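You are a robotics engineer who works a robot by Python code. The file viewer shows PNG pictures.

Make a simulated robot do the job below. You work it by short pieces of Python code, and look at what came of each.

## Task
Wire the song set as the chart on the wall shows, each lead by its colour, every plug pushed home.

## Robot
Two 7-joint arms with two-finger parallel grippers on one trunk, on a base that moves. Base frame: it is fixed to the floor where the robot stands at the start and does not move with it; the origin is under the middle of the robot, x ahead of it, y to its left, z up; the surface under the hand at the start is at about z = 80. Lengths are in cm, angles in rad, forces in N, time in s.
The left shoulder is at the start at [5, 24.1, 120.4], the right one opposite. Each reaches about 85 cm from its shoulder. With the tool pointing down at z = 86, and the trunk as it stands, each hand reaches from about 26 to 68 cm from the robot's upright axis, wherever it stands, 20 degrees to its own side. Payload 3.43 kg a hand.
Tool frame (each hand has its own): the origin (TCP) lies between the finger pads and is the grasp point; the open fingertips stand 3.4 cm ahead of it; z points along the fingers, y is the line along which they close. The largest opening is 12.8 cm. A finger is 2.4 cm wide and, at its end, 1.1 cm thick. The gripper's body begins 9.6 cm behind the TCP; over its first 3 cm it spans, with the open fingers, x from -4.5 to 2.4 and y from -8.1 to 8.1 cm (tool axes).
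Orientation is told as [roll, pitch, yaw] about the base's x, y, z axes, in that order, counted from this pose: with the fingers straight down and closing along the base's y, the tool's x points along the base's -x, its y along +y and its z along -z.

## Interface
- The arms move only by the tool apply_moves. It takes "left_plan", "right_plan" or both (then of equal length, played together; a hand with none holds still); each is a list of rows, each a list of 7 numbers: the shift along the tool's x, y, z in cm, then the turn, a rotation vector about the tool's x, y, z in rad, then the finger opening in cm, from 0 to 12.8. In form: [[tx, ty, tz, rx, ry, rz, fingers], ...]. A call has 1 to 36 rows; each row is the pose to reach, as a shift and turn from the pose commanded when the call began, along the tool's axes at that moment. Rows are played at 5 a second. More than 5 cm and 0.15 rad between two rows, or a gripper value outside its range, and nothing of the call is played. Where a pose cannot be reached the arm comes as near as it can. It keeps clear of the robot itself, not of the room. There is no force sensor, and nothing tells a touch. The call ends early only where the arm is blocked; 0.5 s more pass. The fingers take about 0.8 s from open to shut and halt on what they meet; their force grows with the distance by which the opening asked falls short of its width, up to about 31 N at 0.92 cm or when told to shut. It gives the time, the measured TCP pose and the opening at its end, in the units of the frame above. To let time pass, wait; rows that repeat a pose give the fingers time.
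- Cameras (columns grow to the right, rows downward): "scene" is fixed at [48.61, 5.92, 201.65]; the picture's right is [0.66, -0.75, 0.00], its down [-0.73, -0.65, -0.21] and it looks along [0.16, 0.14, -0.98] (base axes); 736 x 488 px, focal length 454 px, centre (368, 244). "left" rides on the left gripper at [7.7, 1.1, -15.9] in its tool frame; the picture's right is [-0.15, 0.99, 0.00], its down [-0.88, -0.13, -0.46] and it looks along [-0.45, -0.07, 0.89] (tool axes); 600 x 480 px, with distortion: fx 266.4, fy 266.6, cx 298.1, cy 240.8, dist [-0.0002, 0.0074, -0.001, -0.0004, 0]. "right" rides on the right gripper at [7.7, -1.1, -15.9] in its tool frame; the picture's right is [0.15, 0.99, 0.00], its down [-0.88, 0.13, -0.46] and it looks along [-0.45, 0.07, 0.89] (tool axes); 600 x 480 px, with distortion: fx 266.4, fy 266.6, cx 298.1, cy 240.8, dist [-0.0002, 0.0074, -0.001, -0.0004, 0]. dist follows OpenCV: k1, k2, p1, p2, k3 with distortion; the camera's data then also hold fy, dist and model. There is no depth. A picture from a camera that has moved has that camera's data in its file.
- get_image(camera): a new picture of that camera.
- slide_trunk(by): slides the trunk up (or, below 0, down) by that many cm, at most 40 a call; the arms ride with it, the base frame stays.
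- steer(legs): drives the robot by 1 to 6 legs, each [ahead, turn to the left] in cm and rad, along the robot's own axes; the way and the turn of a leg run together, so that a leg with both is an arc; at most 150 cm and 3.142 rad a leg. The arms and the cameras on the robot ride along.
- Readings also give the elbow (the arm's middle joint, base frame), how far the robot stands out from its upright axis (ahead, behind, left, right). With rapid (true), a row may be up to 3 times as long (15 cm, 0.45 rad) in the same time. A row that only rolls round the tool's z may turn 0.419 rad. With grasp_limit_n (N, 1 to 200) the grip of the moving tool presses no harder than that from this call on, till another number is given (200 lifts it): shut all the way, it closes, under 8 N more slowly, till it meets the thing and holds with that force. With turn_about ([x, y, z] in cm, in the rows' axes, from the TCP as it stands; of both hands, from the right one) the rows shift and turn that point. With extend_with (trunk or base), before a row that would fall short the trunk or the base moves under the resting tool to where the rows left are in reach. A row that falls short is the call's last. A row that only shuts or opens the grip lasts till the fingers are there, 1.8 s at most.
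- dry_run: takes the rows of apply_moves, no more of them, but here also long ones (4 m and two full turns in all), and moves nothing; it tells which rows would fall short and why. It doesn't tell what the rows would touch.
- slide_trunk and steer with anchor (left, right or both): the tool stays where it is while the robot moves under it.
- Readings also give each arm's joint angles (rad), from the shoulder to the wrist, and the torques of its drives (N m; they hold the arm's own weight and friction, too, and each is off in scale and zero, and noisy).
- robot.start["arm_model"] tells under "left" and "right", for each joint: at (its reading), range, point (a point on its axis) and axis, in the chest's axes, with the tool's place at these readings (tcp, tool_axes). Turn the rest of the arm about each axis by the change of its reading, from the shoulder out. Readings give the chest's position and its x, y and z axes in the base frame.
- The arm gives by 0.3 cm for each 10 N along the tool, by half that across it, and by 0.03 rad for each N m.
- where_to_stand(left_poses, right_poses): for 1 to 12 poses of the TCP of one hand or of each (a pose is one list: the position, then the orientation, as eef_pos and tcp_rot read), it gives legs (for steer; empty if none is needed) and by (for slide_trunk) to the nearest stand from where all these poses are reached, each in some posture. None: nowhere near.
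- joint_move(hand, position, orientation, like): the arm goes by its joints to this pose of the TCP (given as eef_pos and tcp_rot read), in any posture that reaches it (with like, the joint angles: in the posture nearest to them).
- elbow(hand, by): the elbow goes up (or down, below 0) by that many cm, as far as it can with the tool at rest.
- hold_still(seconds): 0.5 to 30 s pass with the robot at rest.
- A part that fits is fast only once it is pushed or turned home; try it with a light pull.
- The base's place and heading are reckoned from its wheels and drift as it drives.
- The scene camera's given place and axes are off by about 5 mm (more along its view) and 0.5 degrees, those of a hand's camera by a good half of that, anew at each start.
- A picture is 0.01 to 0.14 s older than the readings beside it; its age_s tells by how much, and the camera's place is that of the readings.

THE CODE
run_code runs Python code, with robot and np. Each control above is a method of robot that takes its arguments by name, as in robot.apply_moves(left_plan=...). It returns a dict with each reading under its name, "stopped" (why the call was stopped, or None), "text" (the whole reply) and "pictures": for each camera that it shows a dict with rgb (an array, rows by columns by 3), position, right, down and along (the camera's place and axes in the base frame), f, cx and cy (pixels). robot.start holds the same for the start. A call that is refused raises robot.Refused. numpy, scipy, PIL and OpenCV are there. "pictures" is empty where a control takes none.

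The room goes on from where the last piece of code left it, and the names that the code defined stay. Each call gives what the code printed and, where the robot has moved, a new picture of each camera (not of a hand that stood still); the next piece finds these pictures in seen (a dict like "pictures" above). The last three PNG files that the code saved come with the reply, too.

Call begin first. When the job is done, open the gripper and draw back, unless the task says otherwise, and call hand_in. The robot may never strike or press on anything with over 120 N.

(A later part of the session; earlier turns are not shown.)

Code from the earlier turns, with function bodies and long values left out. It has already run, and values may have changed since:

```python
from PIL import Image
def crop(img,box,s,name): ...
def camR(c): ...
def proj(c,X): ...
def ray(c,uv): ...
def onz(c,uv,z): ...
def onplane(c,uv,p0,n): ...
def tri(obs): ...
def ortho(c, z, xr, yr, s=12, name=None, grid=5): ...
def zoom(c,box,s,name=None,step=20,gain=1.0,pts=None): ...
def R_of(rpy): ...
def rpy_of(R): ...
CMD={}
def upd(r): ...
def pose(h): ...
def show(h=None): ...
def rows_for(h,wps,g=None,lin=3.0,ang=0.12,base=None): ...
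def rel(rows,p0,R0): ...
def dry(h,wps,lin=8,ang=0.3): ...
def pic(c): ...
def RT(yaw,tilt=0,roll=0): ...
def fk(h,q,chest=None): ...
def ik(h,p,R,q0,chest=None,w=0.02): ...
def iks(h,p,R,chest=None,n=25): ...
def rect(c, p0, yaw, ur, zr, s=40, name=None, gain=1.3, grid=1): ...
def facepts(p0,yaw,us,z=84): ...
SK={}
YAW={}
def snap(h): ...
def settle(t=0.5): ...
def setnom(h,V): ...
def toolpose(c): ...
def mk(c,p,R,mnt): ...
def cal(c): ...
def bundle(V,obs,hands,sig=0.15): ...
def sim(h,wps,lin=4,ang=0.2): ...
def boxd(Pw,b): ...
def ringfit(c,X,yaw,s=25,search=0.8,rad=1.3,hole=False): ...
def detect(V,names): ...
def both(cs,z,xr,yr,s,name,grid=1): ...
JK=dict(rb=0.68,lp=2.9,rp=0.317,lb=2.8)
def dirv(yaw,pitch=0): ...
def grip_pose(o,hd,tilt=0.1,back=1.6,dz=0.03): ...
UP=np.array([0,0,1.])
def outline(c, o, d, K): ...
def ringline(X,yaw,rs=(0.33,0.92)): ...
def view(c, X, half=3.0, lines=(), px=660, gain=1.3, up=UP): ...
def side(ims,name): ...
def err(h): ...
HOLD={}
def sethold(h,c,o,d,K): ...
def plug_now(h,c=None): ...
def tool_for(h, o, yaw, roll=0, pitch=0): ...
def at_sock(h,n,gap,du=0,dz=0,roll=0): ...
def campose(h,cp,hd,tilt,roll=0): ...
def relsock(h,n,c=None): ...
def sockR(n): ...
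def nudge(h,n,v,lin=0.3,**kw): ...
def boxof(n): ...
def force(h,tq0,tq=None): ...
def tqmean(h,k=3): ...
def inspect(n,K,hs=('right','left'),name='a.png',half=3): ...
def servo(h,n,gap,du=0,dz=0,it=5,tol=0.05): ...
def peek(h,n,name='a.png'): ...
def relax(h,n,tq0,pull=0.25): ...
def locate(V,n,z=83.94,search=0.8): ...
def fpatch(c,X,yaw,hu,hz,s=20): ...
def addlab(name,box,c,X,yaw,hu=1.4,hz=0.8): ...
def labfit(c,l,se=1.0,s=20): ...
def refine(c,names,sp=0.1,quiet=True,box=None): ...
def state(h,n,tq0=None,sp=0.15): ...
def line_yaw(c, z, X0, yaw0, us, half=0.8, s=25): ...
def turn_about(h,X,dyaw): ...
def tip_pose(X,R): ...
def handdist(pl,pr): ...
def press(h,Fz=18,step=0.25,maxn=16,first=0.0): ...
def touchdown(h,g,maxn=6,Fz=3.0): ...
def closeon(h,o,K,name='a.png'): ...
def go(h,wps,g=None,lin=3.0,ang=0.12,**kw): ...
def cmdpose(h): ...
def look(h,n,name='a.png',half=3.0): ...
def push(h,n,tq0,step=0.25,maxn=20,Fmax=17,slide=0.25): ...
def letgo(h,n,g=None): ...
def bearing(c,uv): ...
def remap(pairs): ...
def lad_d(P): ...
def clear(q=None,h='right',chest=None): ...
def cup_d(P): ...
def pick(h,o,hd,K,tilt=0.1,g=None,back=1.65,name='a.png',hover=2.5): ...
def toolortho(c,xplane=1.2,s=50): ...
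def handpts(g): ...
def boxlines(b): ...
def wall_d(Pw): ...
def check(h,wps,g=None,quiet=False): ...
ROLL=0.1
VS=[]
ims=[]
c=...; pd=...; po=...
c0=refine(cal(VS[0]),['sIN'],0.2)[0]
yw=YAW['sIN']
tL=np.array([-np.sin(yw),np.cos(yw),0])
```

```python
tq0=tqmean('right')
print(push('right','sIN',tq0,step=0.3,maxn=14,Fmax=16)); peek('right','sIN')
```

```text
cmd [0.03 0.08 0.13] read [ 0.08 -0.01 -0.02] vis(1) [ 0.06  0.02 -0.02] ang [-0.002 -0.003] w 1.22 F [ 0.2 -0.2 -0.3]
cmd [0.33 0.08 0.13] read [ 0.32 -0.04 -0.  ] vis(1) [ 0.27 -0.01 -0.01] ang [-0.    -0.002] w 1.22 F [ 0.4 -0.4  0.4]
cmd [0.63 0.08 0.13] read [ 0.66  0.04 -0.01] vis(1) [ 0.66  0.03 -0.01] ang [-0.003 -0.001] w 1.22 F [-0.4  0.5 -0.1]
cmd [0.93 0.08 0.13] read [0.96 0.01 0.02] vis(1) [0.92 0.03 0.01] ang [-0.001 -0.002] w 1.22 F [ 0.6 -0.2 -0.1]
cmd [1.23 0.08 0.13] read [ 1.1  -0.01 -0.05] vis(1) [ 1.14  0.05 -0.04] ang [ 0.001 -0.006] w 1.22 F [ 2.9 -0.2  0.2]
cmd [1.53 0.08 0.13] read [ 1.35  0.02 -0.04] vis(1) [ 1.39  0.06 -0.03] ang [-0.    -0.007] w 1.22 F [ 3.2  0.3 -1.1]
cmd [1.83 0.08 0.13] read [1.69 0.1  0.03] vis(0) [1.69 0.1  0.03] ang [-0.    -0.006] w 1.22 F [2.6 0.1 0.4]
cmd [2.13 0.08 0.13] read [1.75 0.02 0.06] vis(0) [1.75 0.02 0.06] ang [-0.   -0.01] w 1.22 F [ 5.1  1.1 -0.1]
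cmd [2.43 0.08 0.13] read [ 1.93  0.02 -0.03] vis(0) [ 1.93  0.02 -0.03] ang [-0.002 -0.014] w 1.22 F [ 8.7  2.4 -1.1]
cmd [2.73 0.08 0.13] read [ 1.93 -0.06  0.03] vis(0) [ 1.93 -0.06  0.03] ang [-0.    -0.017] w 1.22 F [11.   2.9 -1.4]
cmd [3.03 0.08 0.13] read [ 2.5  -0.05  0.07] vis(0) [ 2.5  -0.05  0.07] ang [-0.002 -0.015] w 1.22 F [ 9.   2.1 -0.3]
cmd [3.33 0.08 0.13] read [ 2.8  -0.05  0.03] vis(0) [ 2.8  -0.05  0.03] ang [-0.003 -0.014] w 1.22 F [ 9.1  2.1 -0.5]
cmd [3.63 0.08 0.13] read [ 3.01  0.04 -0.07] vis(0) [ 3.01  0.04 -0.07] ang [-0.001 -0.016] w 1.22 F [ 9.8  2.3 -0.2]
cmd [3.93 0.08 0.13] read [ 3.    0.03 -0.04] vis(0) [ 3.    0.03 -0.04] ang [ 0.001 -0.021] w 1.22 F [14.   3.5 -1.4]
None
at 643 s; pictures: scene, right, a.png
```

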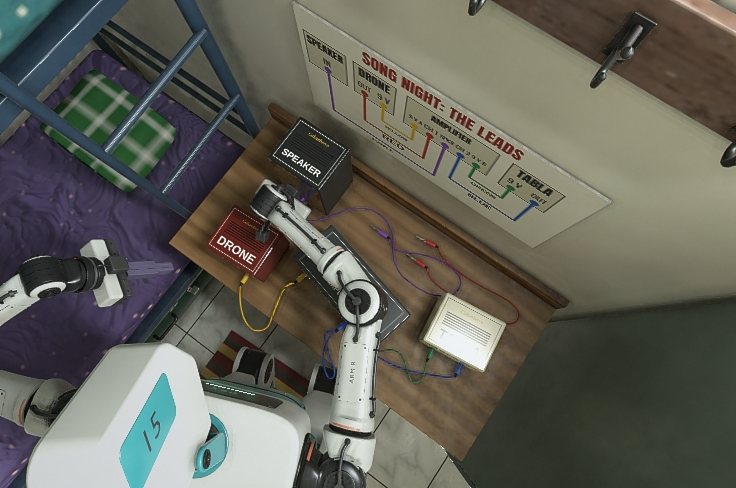

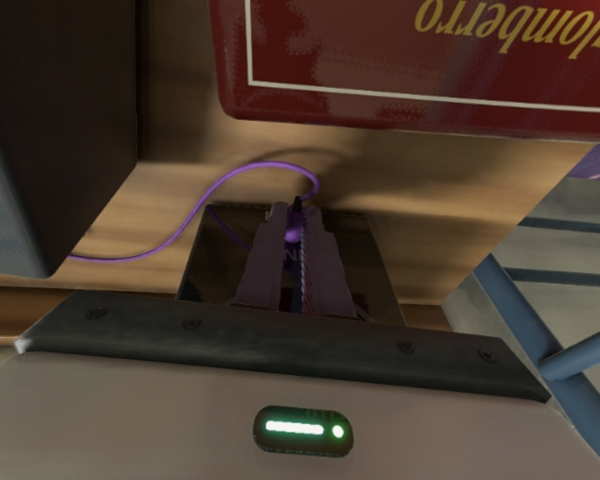

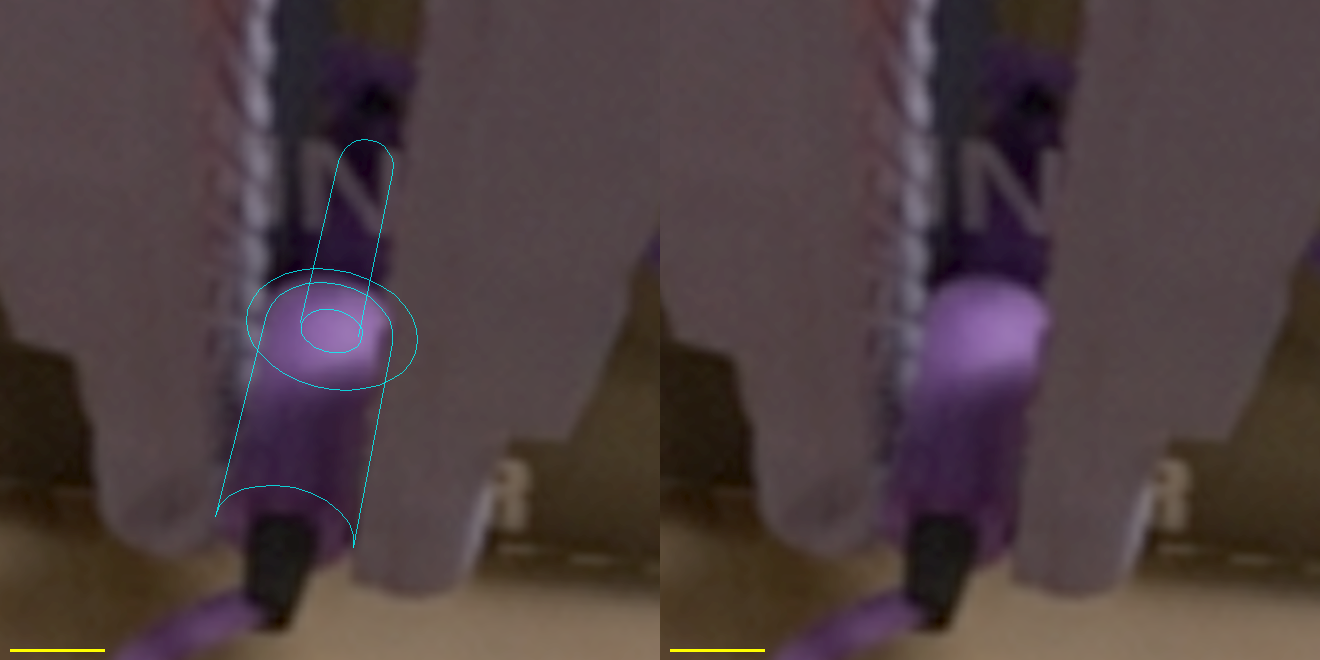

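```python
nudge('right','sIN',[0.2,0,0],lin=0.1); settle(); state('right','sIN',tq0)
relax('right','sIN',tq0)
p,R=CMD['right']; print(check('right',[(p-0.5*dirv(0.126)-1.0*R[:,2],R),(p-0.7*dirv(0.126)-4*R[:,2],R)],2.66))
letgo('right','sIN'); inspect('sIN',JK,hs=('right',))
```

```text
cmd [4.13 0.08 0.13] read [ 3.03  0.04 -0.12] vis(0) [ 3.03  0.04 -0.12] ang [ 0.001 -0.028] w 1.22 F [17.3  4.6 -1.7]
cmd [4.13 0.08 0.13] read [ 3.03  0.04 -0.12] vis(0) [ 3.03  0.04 -0.12] ang [ 0.001 -0.028] w 1.22 F [17.3  4.6 -1.7]
cmd [3.03 0.08 0.13] read [ 3.03  0.09 -0.  ] vis(0) [ 3.03  0.09 -0.  ] ang [ 0.    -0.005] w 1.22 F [ 0.7 -0.7  3. ]
pull cmd [2.78 0.08 0.13] read [ 2.98 -0.01  0.03] vis(0) [ 2.98 -0.01  0.03] ang [-0.001  0.002] w 1.22 F [-3.2 -1.4  1.3]
cmd [3.23 0.08 0.13] read [3.01 0.04 0.01] vis(0) [3.01 0.04 0.01] ang [-0.001 -0.005] w 1.22 F [2.4 0.3 0.2]
near: {'spk': (1.03, [61.9, 44.9, 87.9])}
1.03
at 652 s; pictures: scene, right, a.png
```

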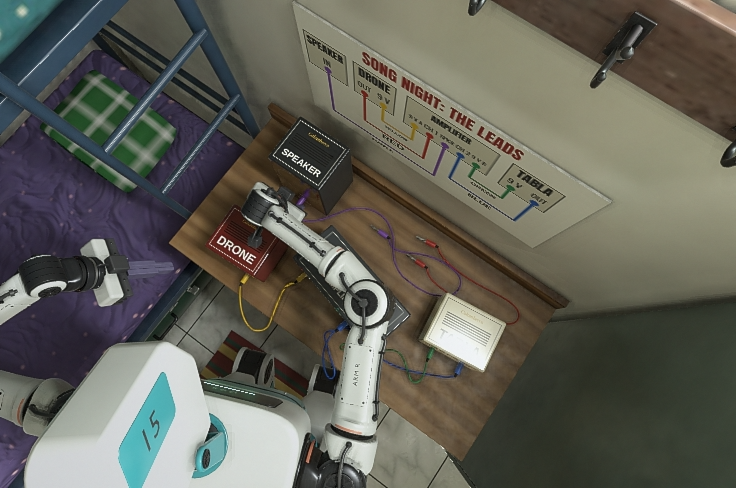

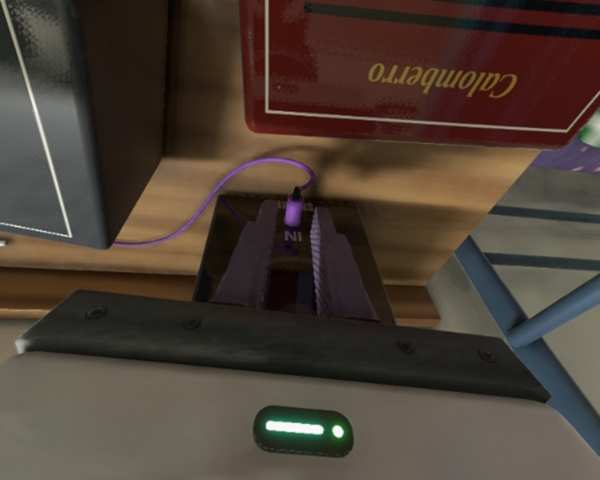

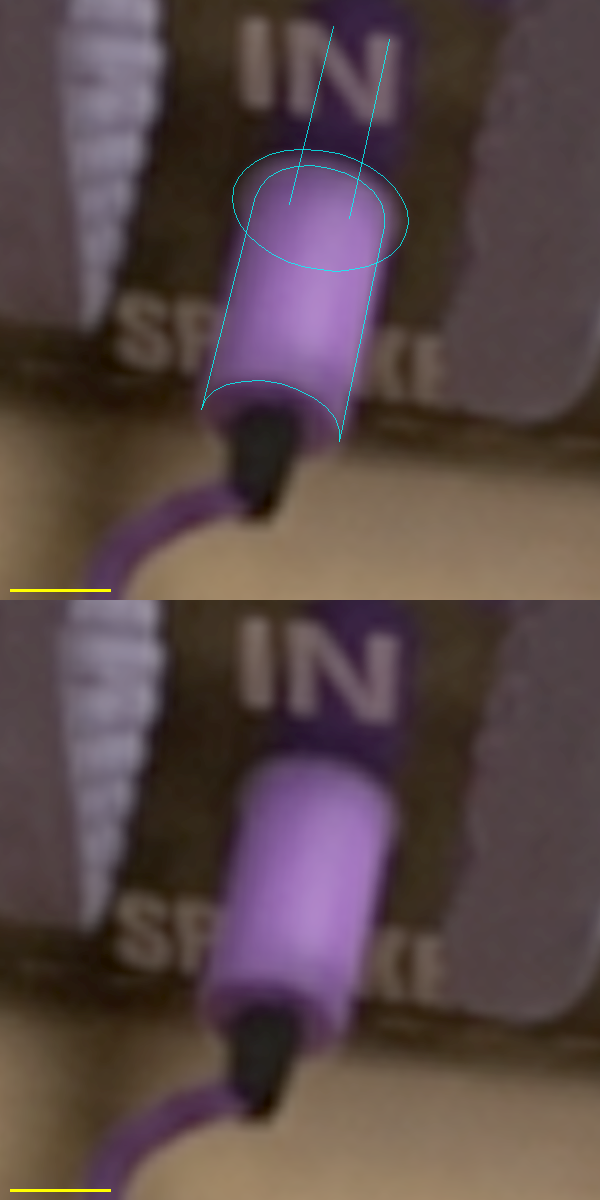

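```python
p,R=CMD['right']
w=[(p+9*UP-1.0*dirv(0.126),R),([60,32,100],RT(0.6,0.3)),([68,22,99],RT(1.2,0.2))]
check('right',w,2.7); sim('right',w); dry('right',w)
go('right',w,g=2.8,lin=2); settle(); show()
c=cal(snap('right')); ortho(c,80.4,(55,88),(-20,50),16,'a.png')
```

```text
near: {'spk': (2.31, [60.7, 44.5, 92.0])}
sim: cupboard clearance 16.3 err 0.0 end q [ 1.792  0.757 -1.625  1.59   1.704 -1.468  0.148] elbow [ 57.798 -11.031 118.973]
every row is in reach
left pos [28.87, 52.94, 100.89] rot [-0.002, -0.5, -0.401] w 0.0 elb [-9.83, 64.84, 114.25] q [1.485, 1.592, -1.147, 2.388, 1.869, -1.299, -0.089] tq [4.34, 0.85, 4.74, -1.27, -0.08, 0.51, -0.02]
right pos [67.87, 21.89, 98.85] rot [-0.002, -0.198, 1.2] w 2.74 elb [58.03, -11.3, 118.67] q [1.789, 0.763, -1.62, 1.604, 1.7, -1.473, 0.157] tq [13.19, -0.46, 5.56, -1.27, -0.16, 0.01, 0.1]
t 657.1 base [11.49, 13.35, 0.514] chest [11.69, 13.34, 113.7]
at 657 s; pictures: scene, right, a.png
```

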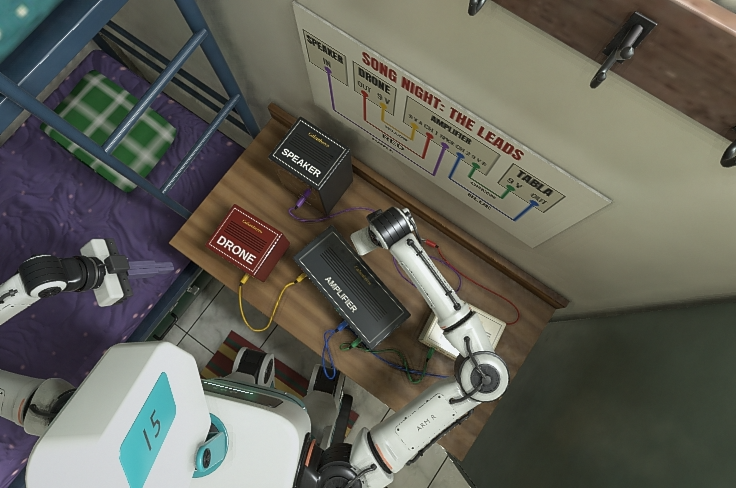

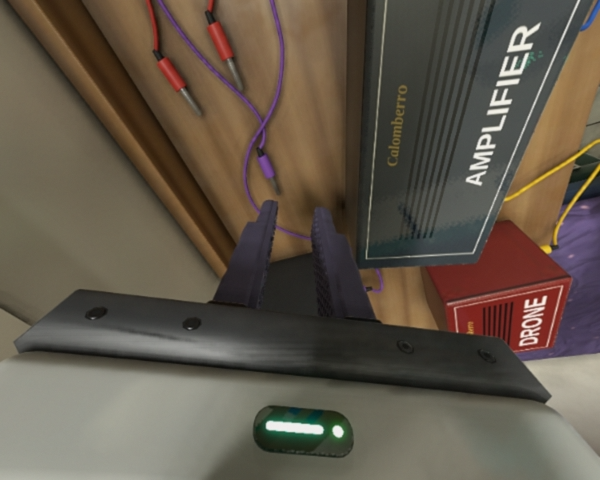

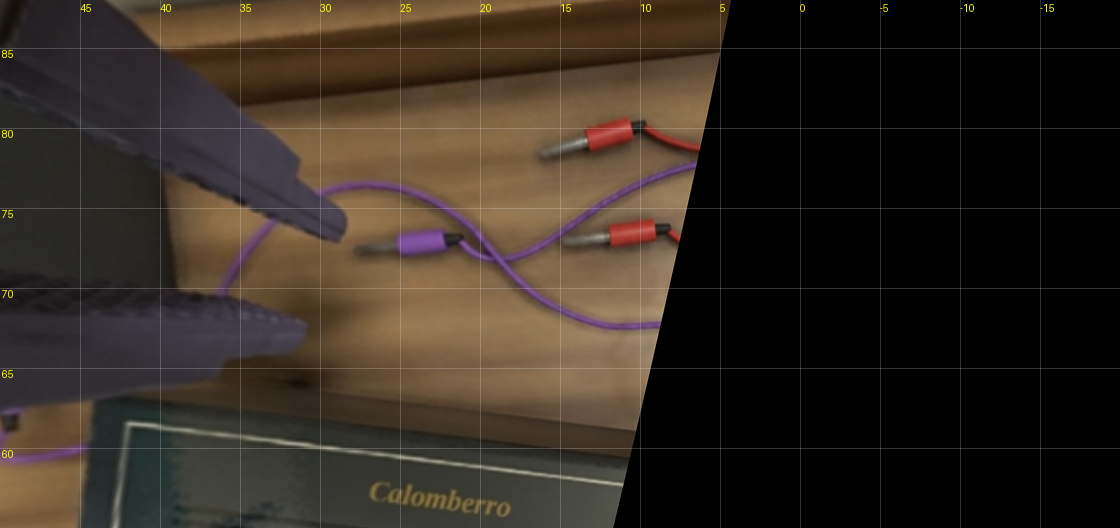

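```python
w=[([70,8,99],RT(1.5,0.1))]
check('right',w,2.8); sim('right',w)
go('right',w,g=2.8,lin=2); settle(); cA=cal(snap('right')); print(clear())
pg,Rg=grip_pose([72.7,25.1,80.68],1.69,0.1,1.65,0)
w=[([71,18,97],RT(1.6,0.1)),(pg+4*UP,Rg)]
check('right',w,2.8); sim('right',w)
go('right',w,g=2.8,lin=2); settle(); cB=cal(snap('right'))
ortho(cA,80.3,(58,88),(-20,22),24,'a.png')
ortho(cB,80.68,(66,82),(8,32),45,'b.png',grid=1)
```

```text
near: {}
sim: cupboard clearance 7.7 err 0.0 end q [ 1.814  1.063 -1.62   1.655  1.741 -1.631 -0.386] elbow [ 54.907 -19.996 117.657]
7.5
near: {}
sim: cupboard clearance 10.2 err 0.0 end q [ 1.582  0.584 -1.688  1.211  1.672 -1.385 -0.561] elbow [ 58.85   -5.459 113.92 ]
at 663 s; pictures: scene, right, a.png, b.png
```

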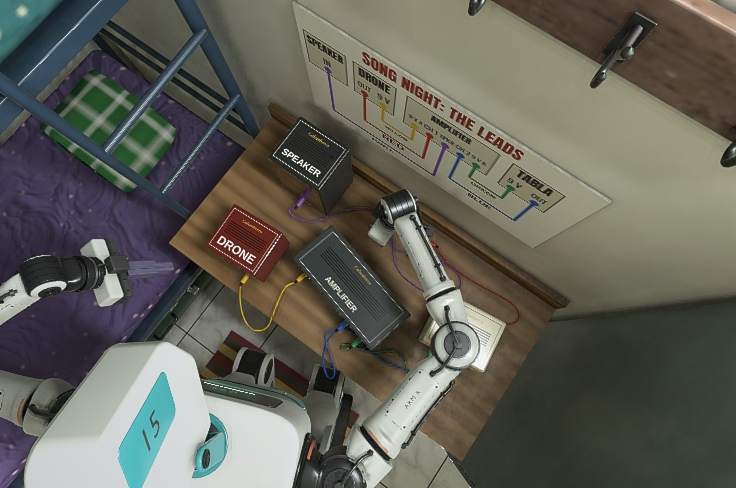

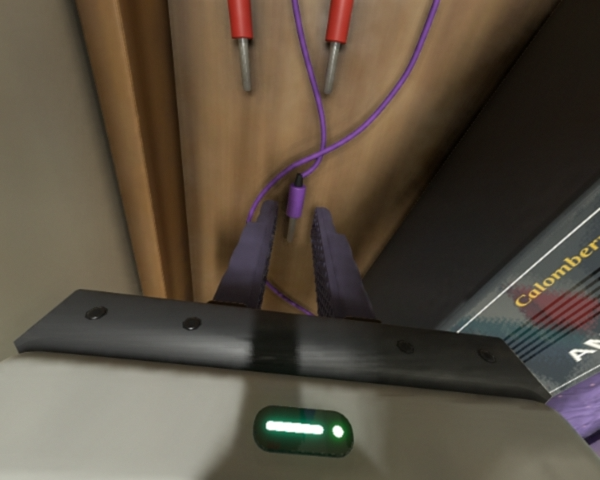

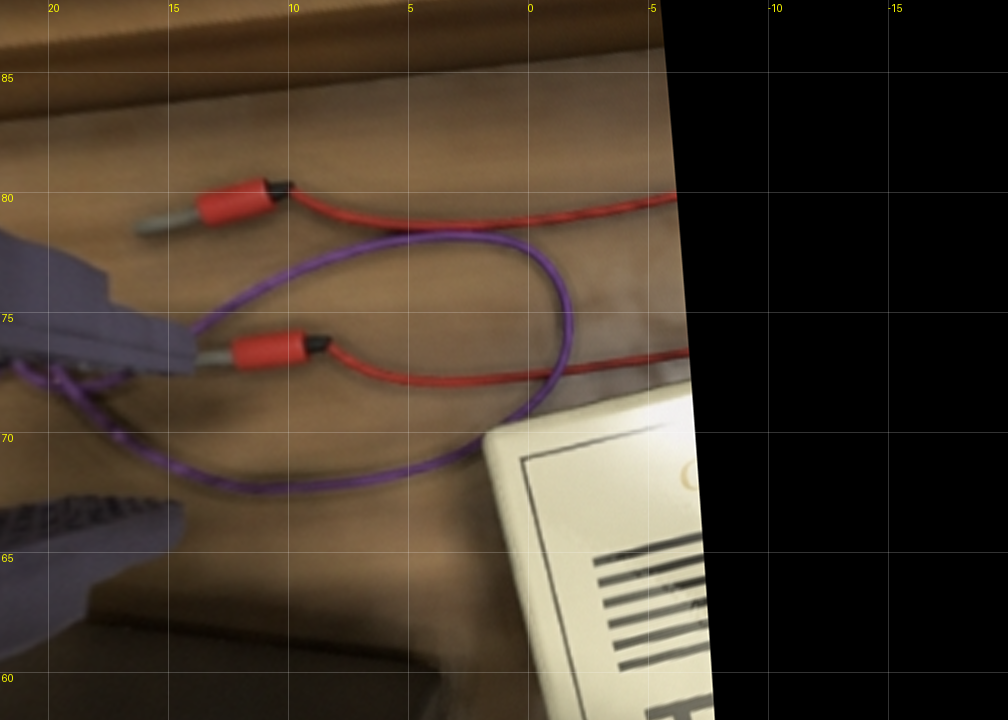

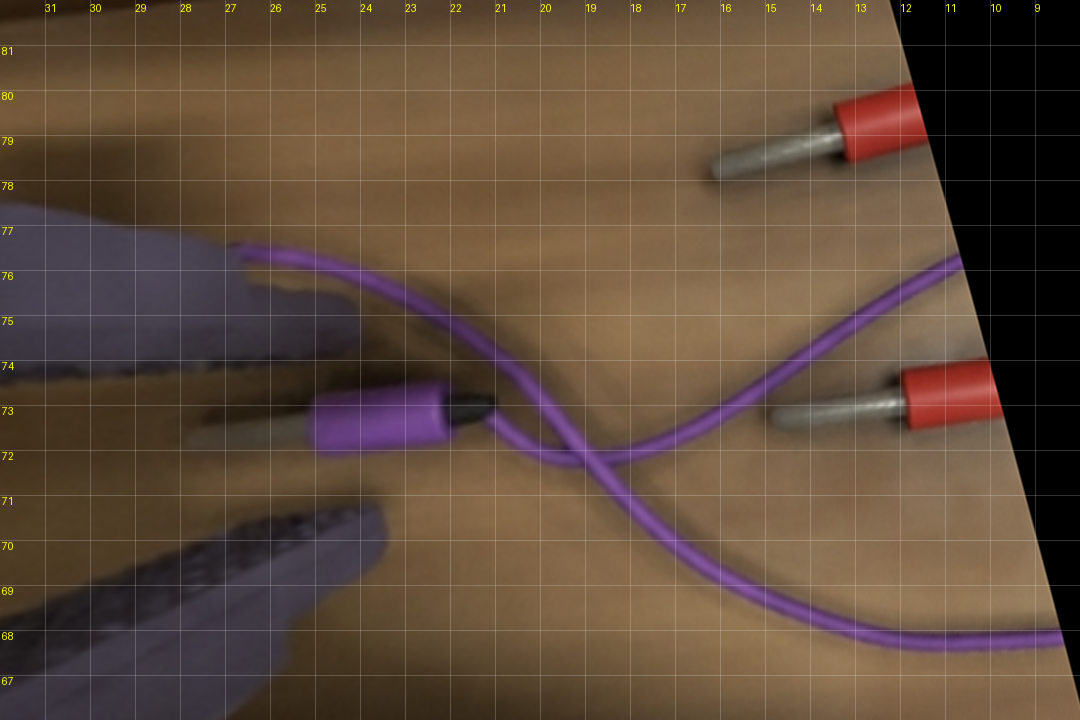

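```python
h='right'; hd=1.68; o=np.array([72.58,25.03,80.68]); g=2.3
pg,Rg=grip_pose(o,hd,0.1,1.65,0.0); f=1.5*dirv(hd)
go(h,[(pg+f+2.2*UP,Rg)],g=g,lin=1); settle()
c=cal(snap(h)); e=c['p']-CMD[h][0]; print('err',e); ec=np.clip(e,-.3,.3)*[0.8,0.8,0.7]
go(h,[(pg+f-ec+1.4*UP,Rg)],g=g,lin=.5); settle(); c=cal(snap(h)); print('err',c['p']-(pg+f+1.4*UP))
go(h,[(pg+f-ec+0.2*UP,Rg)],g=g,lin=0.3); settle(); c1=cal(snap(h)); print('err',c1['p']-(pg+f+.2*UP))
go(h,[(pg-ec+0.2*UP,Rg)],g=g,lin=0.3); settle(); c=cal(snap(h)); print('err',c['p']-(pg+.2*UP))
d=dirv(hd)
side([view(c1,o-d,4.5,outline(c1,o,d,JK),gain=1.3),view(c,o-d,4.5,outline(c,o,d,JK),gain=1.3)],'a.png')
```

```text
err [ 0.012 -0.089  0.068]
err [-0.026 -0.055  0.035]
err [ 0.046  0.028 -0.063]
err [-0.121 -0.097 -0.063]
at 669 s; pictures: scene, right, a.png
```

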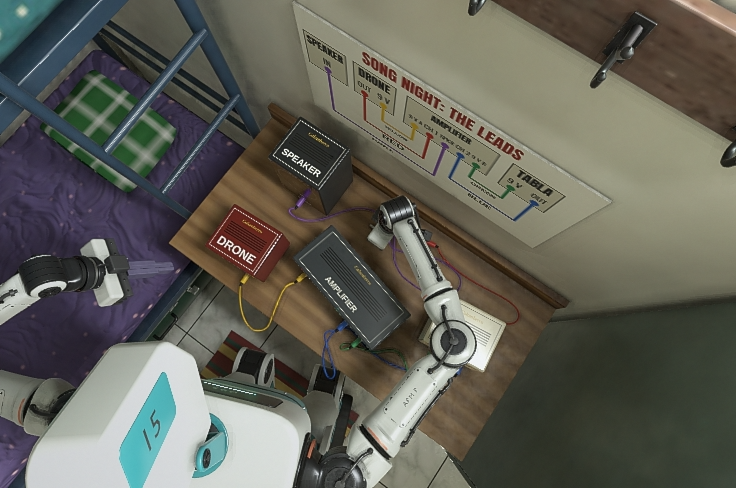

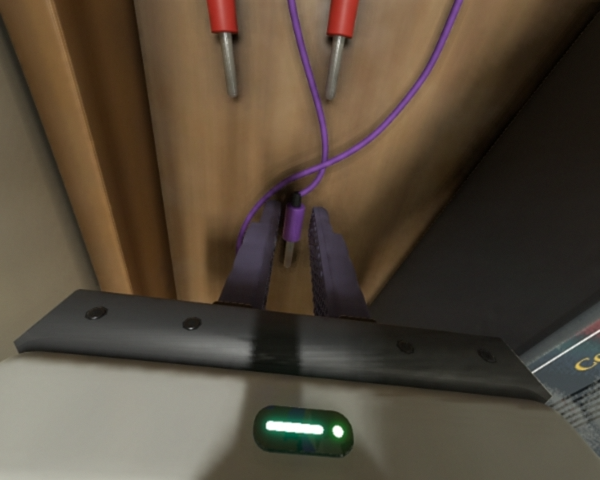

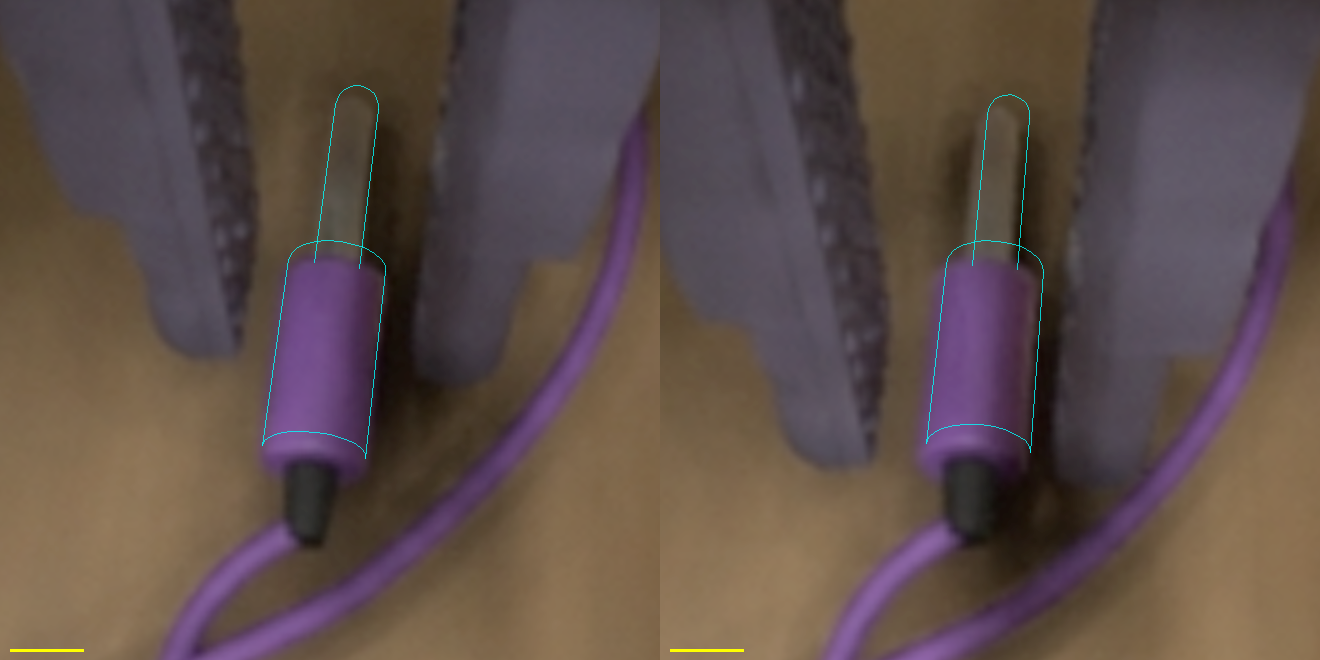

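```python
o=np.array([72.53,24.83,80.68])
p,R=CMD[h]; go(h,[(p-0.15*dirv(hd)+[0.03,0,0],R)],g=g,lin=0.1); settle()
touchdown(h,g,Fz=2.0); c=closeon(h,o,JK); print(HOLD[h])
```

```text
corner z 80.04 F [-0.1  0.1 -0.1]
corner z 80.00 F [-0.4  0.1 -1.5]
corner z 80.01 F [ 1.  -0.3 -3.8]
w 1.23 corner z 79.92510933682942
in hand [-1.689  0.06   2.931] [-0.995  0.     0.1  ]
{'o': array([-1.689,  0.06 ,  2.931]), 'd': array([-0.995,  0.   ,  0.1  ]), 'K': {'rb': 0.68, 'lp': 3.0, 'rp': 0.317, 'lb': 2.8}}
at 676 s; pictures: scene, right, a.png
```

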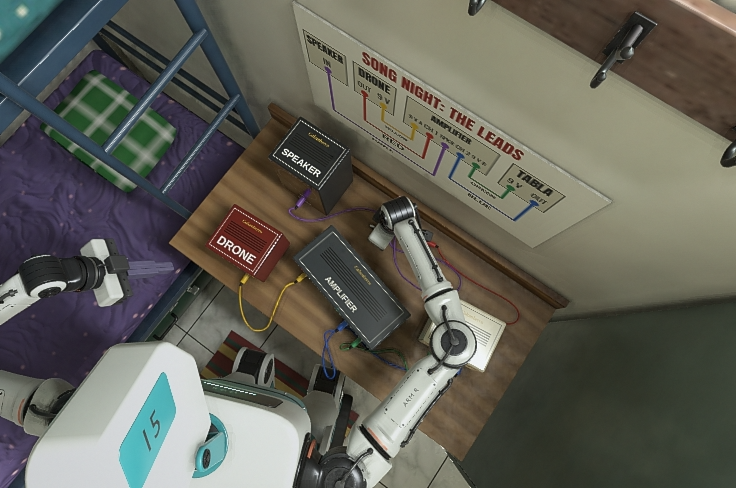

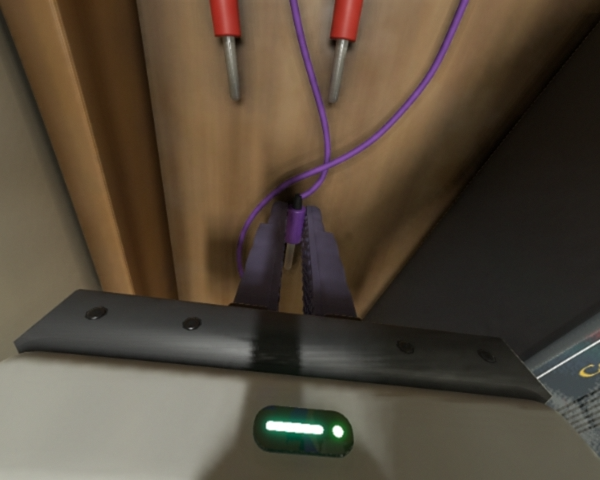

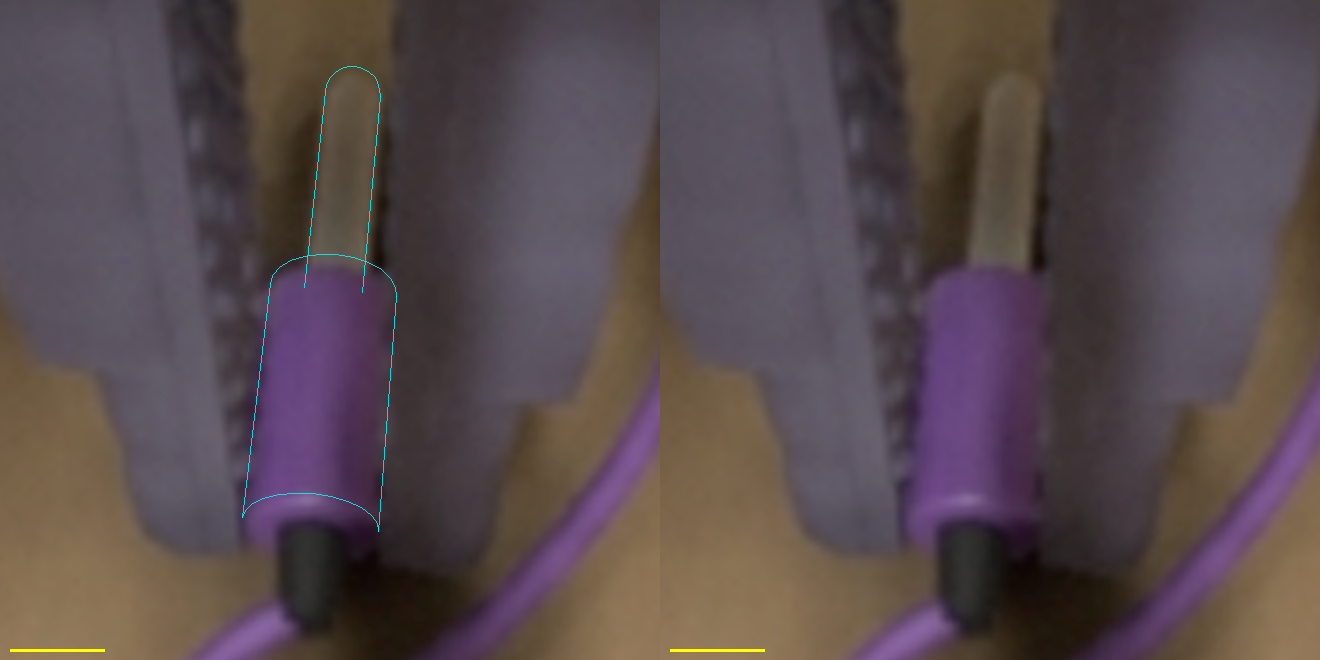

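```python
HOLD[h]['o']=HOLD[h]['o']-0.06*HOLD[h]['d']+np.array([0,-0.02,0.03])
p,R=CMD[h]
w=[(p+5*UP,R),([71,15,97],RT(1.5,0.1)),([69,11,108],RT(1.1,0.1))]
check(h,w,1.2); sim(h,w); dry(h,w)
go(h,w[:2],g=0,lin=1.2); settle(); c1=snap(h); S1=snap('scene')
go(h,w[2:],g=0,lin=1.2); settle(); c2=snap(h); show()
side([Image.fromarray(c1['rgb']),Image.fromarray(c2['rgb'])],'a.png')
```

```text
near: {'table': (1.04, [72.8, 23.0, 84.5])}
sim: cupboard clearance 10.9 err 0.0 end q [ 1.99   0.928 -1.594  1.564  1.819 -1.782  0.083] elbow [ 55.466 -16.694 121.825]
every row is in reach
left pos [28.78, 52.89, 100.9] rot [-0.002, -0.5, -0.401] w 0.0 elb [-9.69, 64.71, 113.87] q [1.728, 1.587, -1.377, 2.384, 1.873, -1.311, -0.086] tq [4.36, -0.79, 4.94, -1.61, -0.1, 0.5, -0.03]
right pos [69.02, 10.88, 108.08] rot [-0.001, -0.101, 1.103] w 1.23 elb [55.36, -16.57, 121.85] q [1.995, 0.929, -1.592, 1.566, 1.82, -1.785, 0.082] tq [11.16, -1.08, 5.27, -1.48, -0.15, -0.1, 0.09]
t 682.7 base [11.49, 13.35, 0.514] chest [11.74, 13.3, 113.37]
at 683 s; pictures: scene, right, a.png
```

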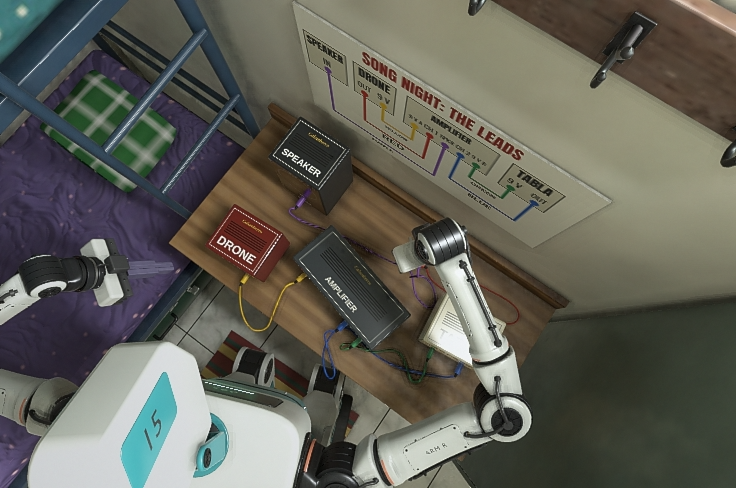

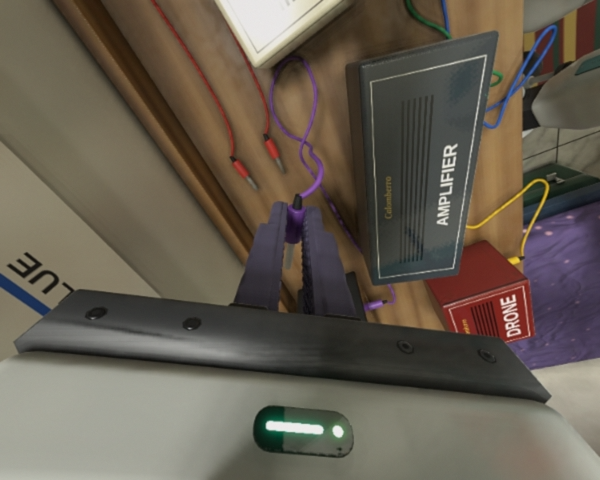

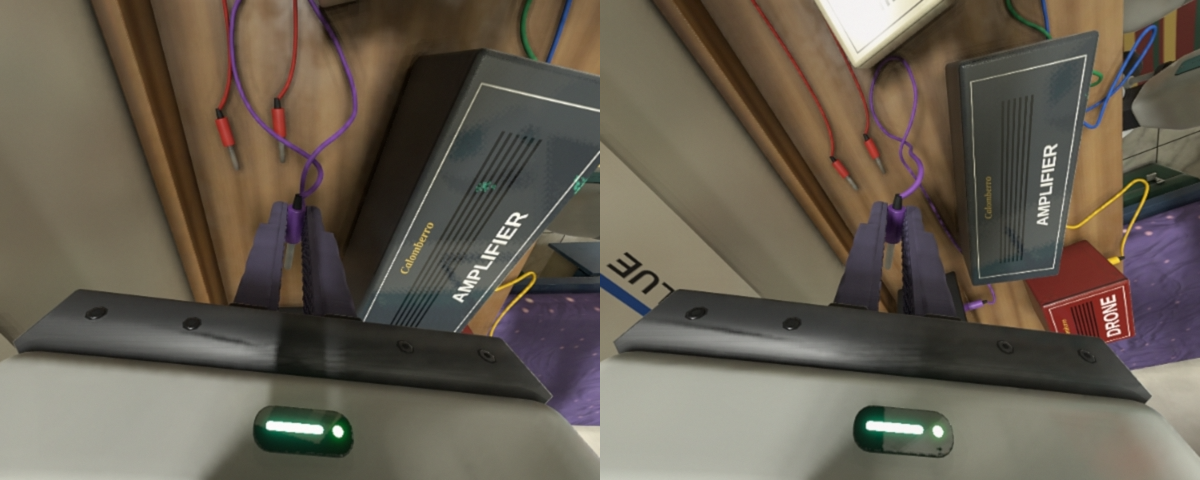

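```python
pS,RS=at_sock(h,'SPKR',2.0)
w=[([60,12,108],RT(0.7,0.1)),([50,13,105],RT(0.3,0.1)),([42,16,99],RT(0.0,0.1)),(pS+8*UP,RS),(pS,RS)]
check(h,w,1.2); sim(h,w); dry(h,w)
go(h,w[:2],g=0,lin=1.5); settle(); c1=snap(h)
go(h,w[2:4],g=0,lin=1.5); settle(); c2=snap(h); show()
side([Image.fromarray(c1['rgb']),Image.fromarray(c2['rgb'])],'a.png')
```

```text
near: {}
sim: cupboard clearance 9.6 err 0.0 end q [ 1.865  0.404 -1.956  2.278  1.544 -1.273  2.472] elbow [ 57.631  -0.584 121.121]
every row is in reach
left pos [28.78, 52.89, 100.9] rot [-0.002, -0.5, -0.401] w 0.0 elb [-9.77, 64.63, 114.17] q [1.728, 1.588, -1.377, 2.384, 1.873, -1.311, -0.086] tq [4.31, -0.58, 4.81, -1.49, -0.08, 0.48, -0.03]
right pos [42.17, 20.7, 94.66] rot [-0.004, -0.099, -0.123] w 1.23 elb [56.65, -2.48, 125.38] q [2.023, 0.459, -1.799, 2.271, 1.806, -1.375, 2.374] tq [9.63, 1.46, 4.33, -1.94, -0.1, -0.26, 0.08]
t 689.7 base [11.49, 13.35, 0.514] chest [11.65, 13.44, 113.37]
at 690 s; pictures: scene, right, a.png
```

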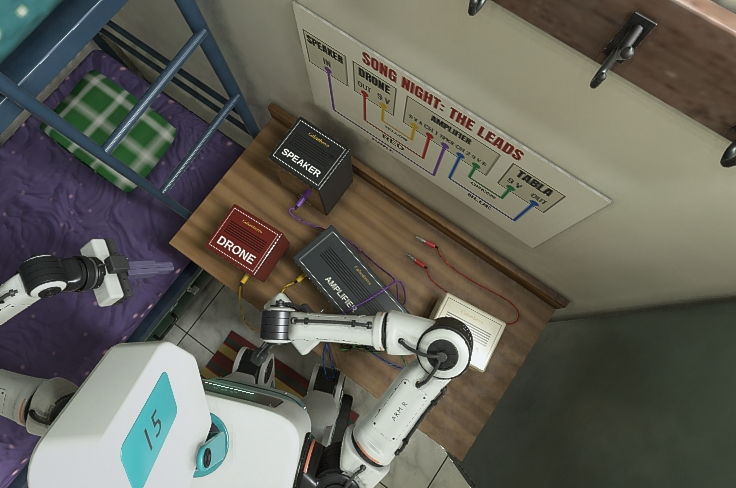

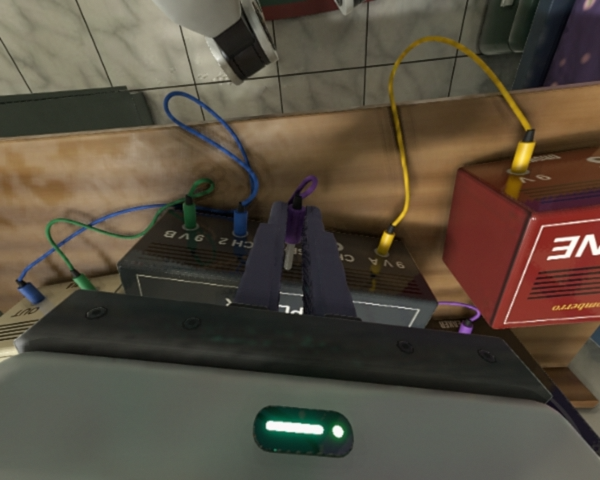

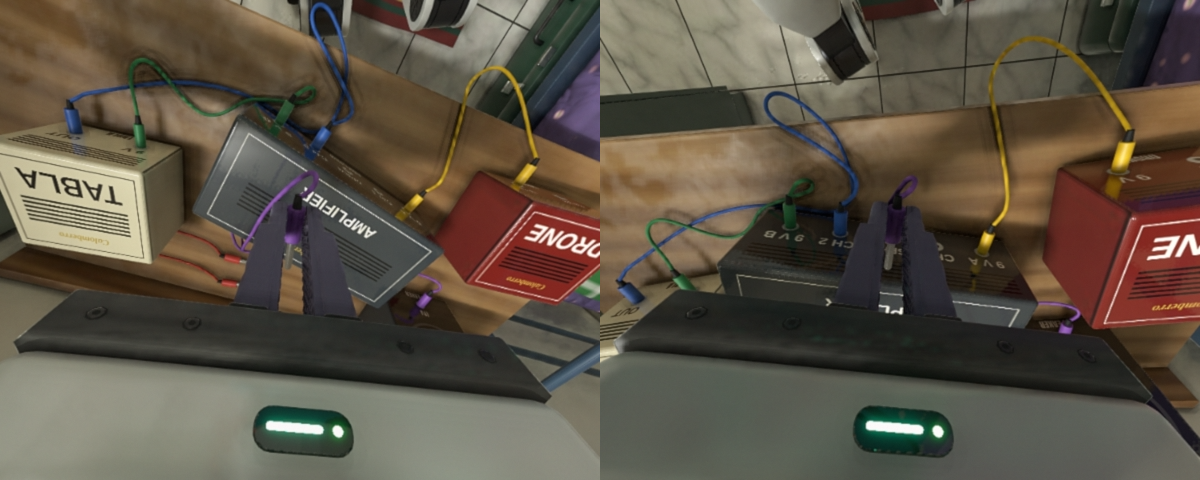

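```python
w=[campose('left',[24,52,102],-0.9,0.55)]
print(w[0][0]); check('left',w,0); sim('left',w); dry('left',w)
w=[campose('left',[22,50,98],-0.85,0.8)]
print(w[0][0]); check('left',w,0); sim('left',w); dry('left',w)
cl=cal(snap('left')); po,pd=plug_now(h,cal(snap(h)))
print(po, proj(cl,po))
side([view(cl,po,12,gain=1.3),view(cal(snap(h)),po,8,gain=1.3)],'a.png')
```

```text
[32.225 39.786 93.004]
near: {}
sim: cupboard clearance 8.4 err 0.0 end q [ 1.53   1.234 -1.539  2.469  1.665 -1.037 -0.207] elbow [  0.731  67.78  112.946]
every row is in reach
[31.993 36.883 92.916]
near: {}
sim: cupboard clearance 8.6 err 0.7 end q [ 1.632  1.345 -1.834  2.503  1.708 -0.672 -0.369] elbow [ -2.705  67.201 113.395]
left hand would fall short: row 2, 3 (row 2: joint 4 at its end (1 is at the shoulder); short by 3.2 cm and 0.087 rad; the last pose is in reach with the trunk moved by 5.0 cm; with extend_with the robot looks for a place from which the rows are in reach)
[44.147 20.555 91.845] [178.584 301.629]
at 690 s; pictures: scene, a.png
```

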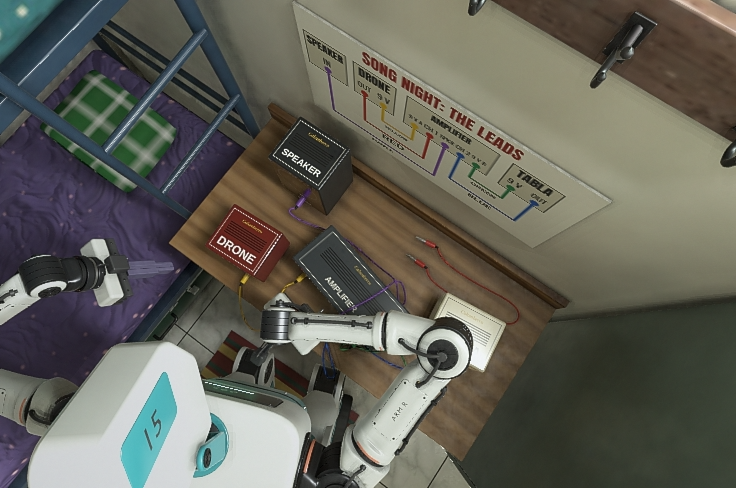

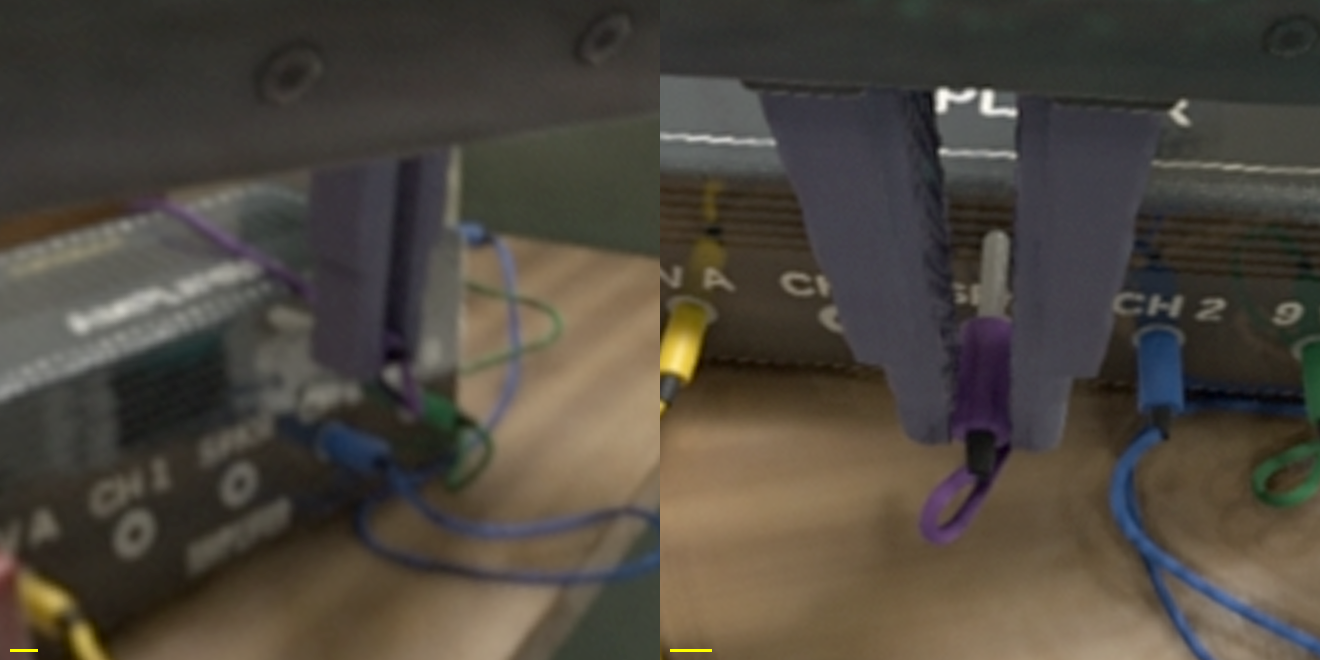

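```python
w=[([39.5,9,96],RT(-0.124,0.1)),([37,10,93],RT(-0.124,0.1)),([39,19,90],RT(-0.124,0.1)),(pS+1.5*UP-1.0*dirv(-0.124),RS)]
check(h,w,1.2); sim(h,w); dry(h,w)
```

```text
near: {}
sim: cupboard clearance 16.4 err 2.5 end q [ 2.459  0.021 -2.378  2.296  1.999 -0.624  2.308] elbow [ 45.504   5.636 136.538]
right hand would fall short: row 2, 3, 4 (row 2: joint 4 at its end (1 is at the shoulder); short by 5.0 cm and 0.0 rad; another posture of the arm reaches the last pose; with extend_with the robot looks for a place from which the rows are in reach)
at 690 s; pictures: scene
```

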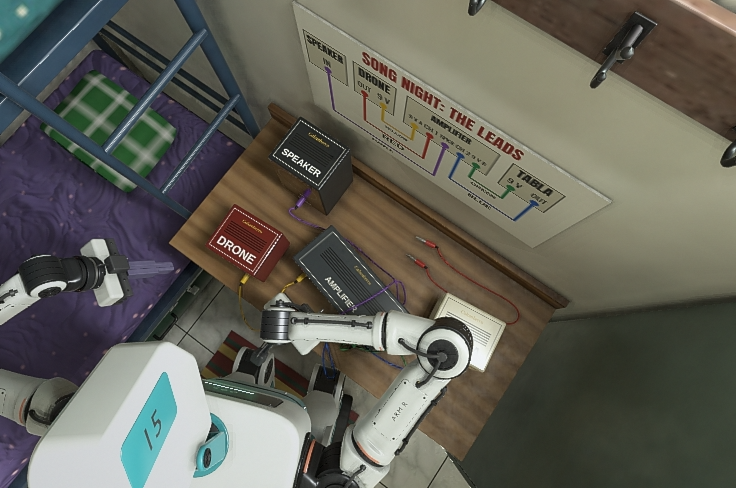

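```python
for tl in (-0.1,-0.2):
    w=[([41,11,96],RT(-0.124,tl)),([38.5,12,93],RT(-0.124,tl)),([39,20,90],RT(-0.124,tl/2)),(pS+1.5*UP-1.0*dirv(-0.124),RS)]
    check(h,w,1.2); sim(h,w); dry(h,w)
```

```text
near: {}
sim: cupboard clearance 10.8 err 0.62 end q [ 2.003  0.351 -2.012  2.296  1.642 -1.178  2.486] elbow [ 56.06    0.459 125.061]
right hand would fall short: row 3 (row 3: joint 4 at its end (1 is at the shoulder); short by 3.1 cm and 0.0 rad; another posture of the arm reaches the last pose; with extend_with the robot looks for a place from which the rows are in reach)
near: {}
sim: cupboard clearance 9.5 err 0.1 end q [ 1.902  0.391 -1.925  2.296  1.597 -1.284  2.491] elbow [ 57.173  -0.187 122.278]
every row is in reach
at 690 s; pictures: scene
```

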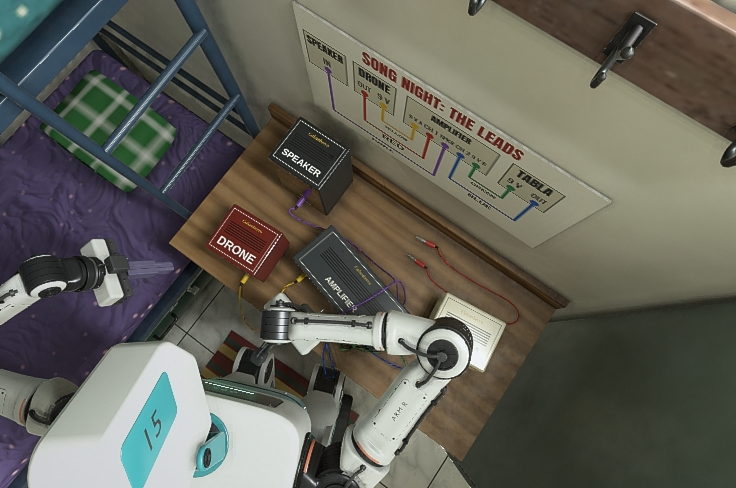

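```python
go(h,w,g=0,lin=1.2); settle(); show()
cl=cal(snap('left')); cr=cal(snap(h)); po,pd=plug_now(h,cr)
side([view(cl,po+3*UP,12,gain=1.3),view(cr,po,8,gain=1.3)],'a.png')
```

```text
left pos [28.78, 52.89, 100.91] rot [-0.002, -0.5, -0.401] w 0.0 elb [-9.77, 64.63, 114.17] q [1.728, 1.587, -1.377, 2.384, 1.873, -1.311, -0.086] tq [4.15, -0.43, 4.92, -1.35, -0.11, 0.5, -0.04]
right pos [41.2, 21.04, 88.18] rot [-0.004, -0.101, -0.128] w 1.23 elb [57.44, -0.08, 121.9] q [1.881, 0.384, -1.909, 2.292, 1.588, -1.304, 2.501] tq [9.82, 1.65, 4.34, -0.81, -0.12, -0.33, 0.06]
t 695.3 base [11.49, 13.35, 0.514] chest [11.65, 13.44, 113.37]
at 695 s; pictures: scene, right, a.png
```

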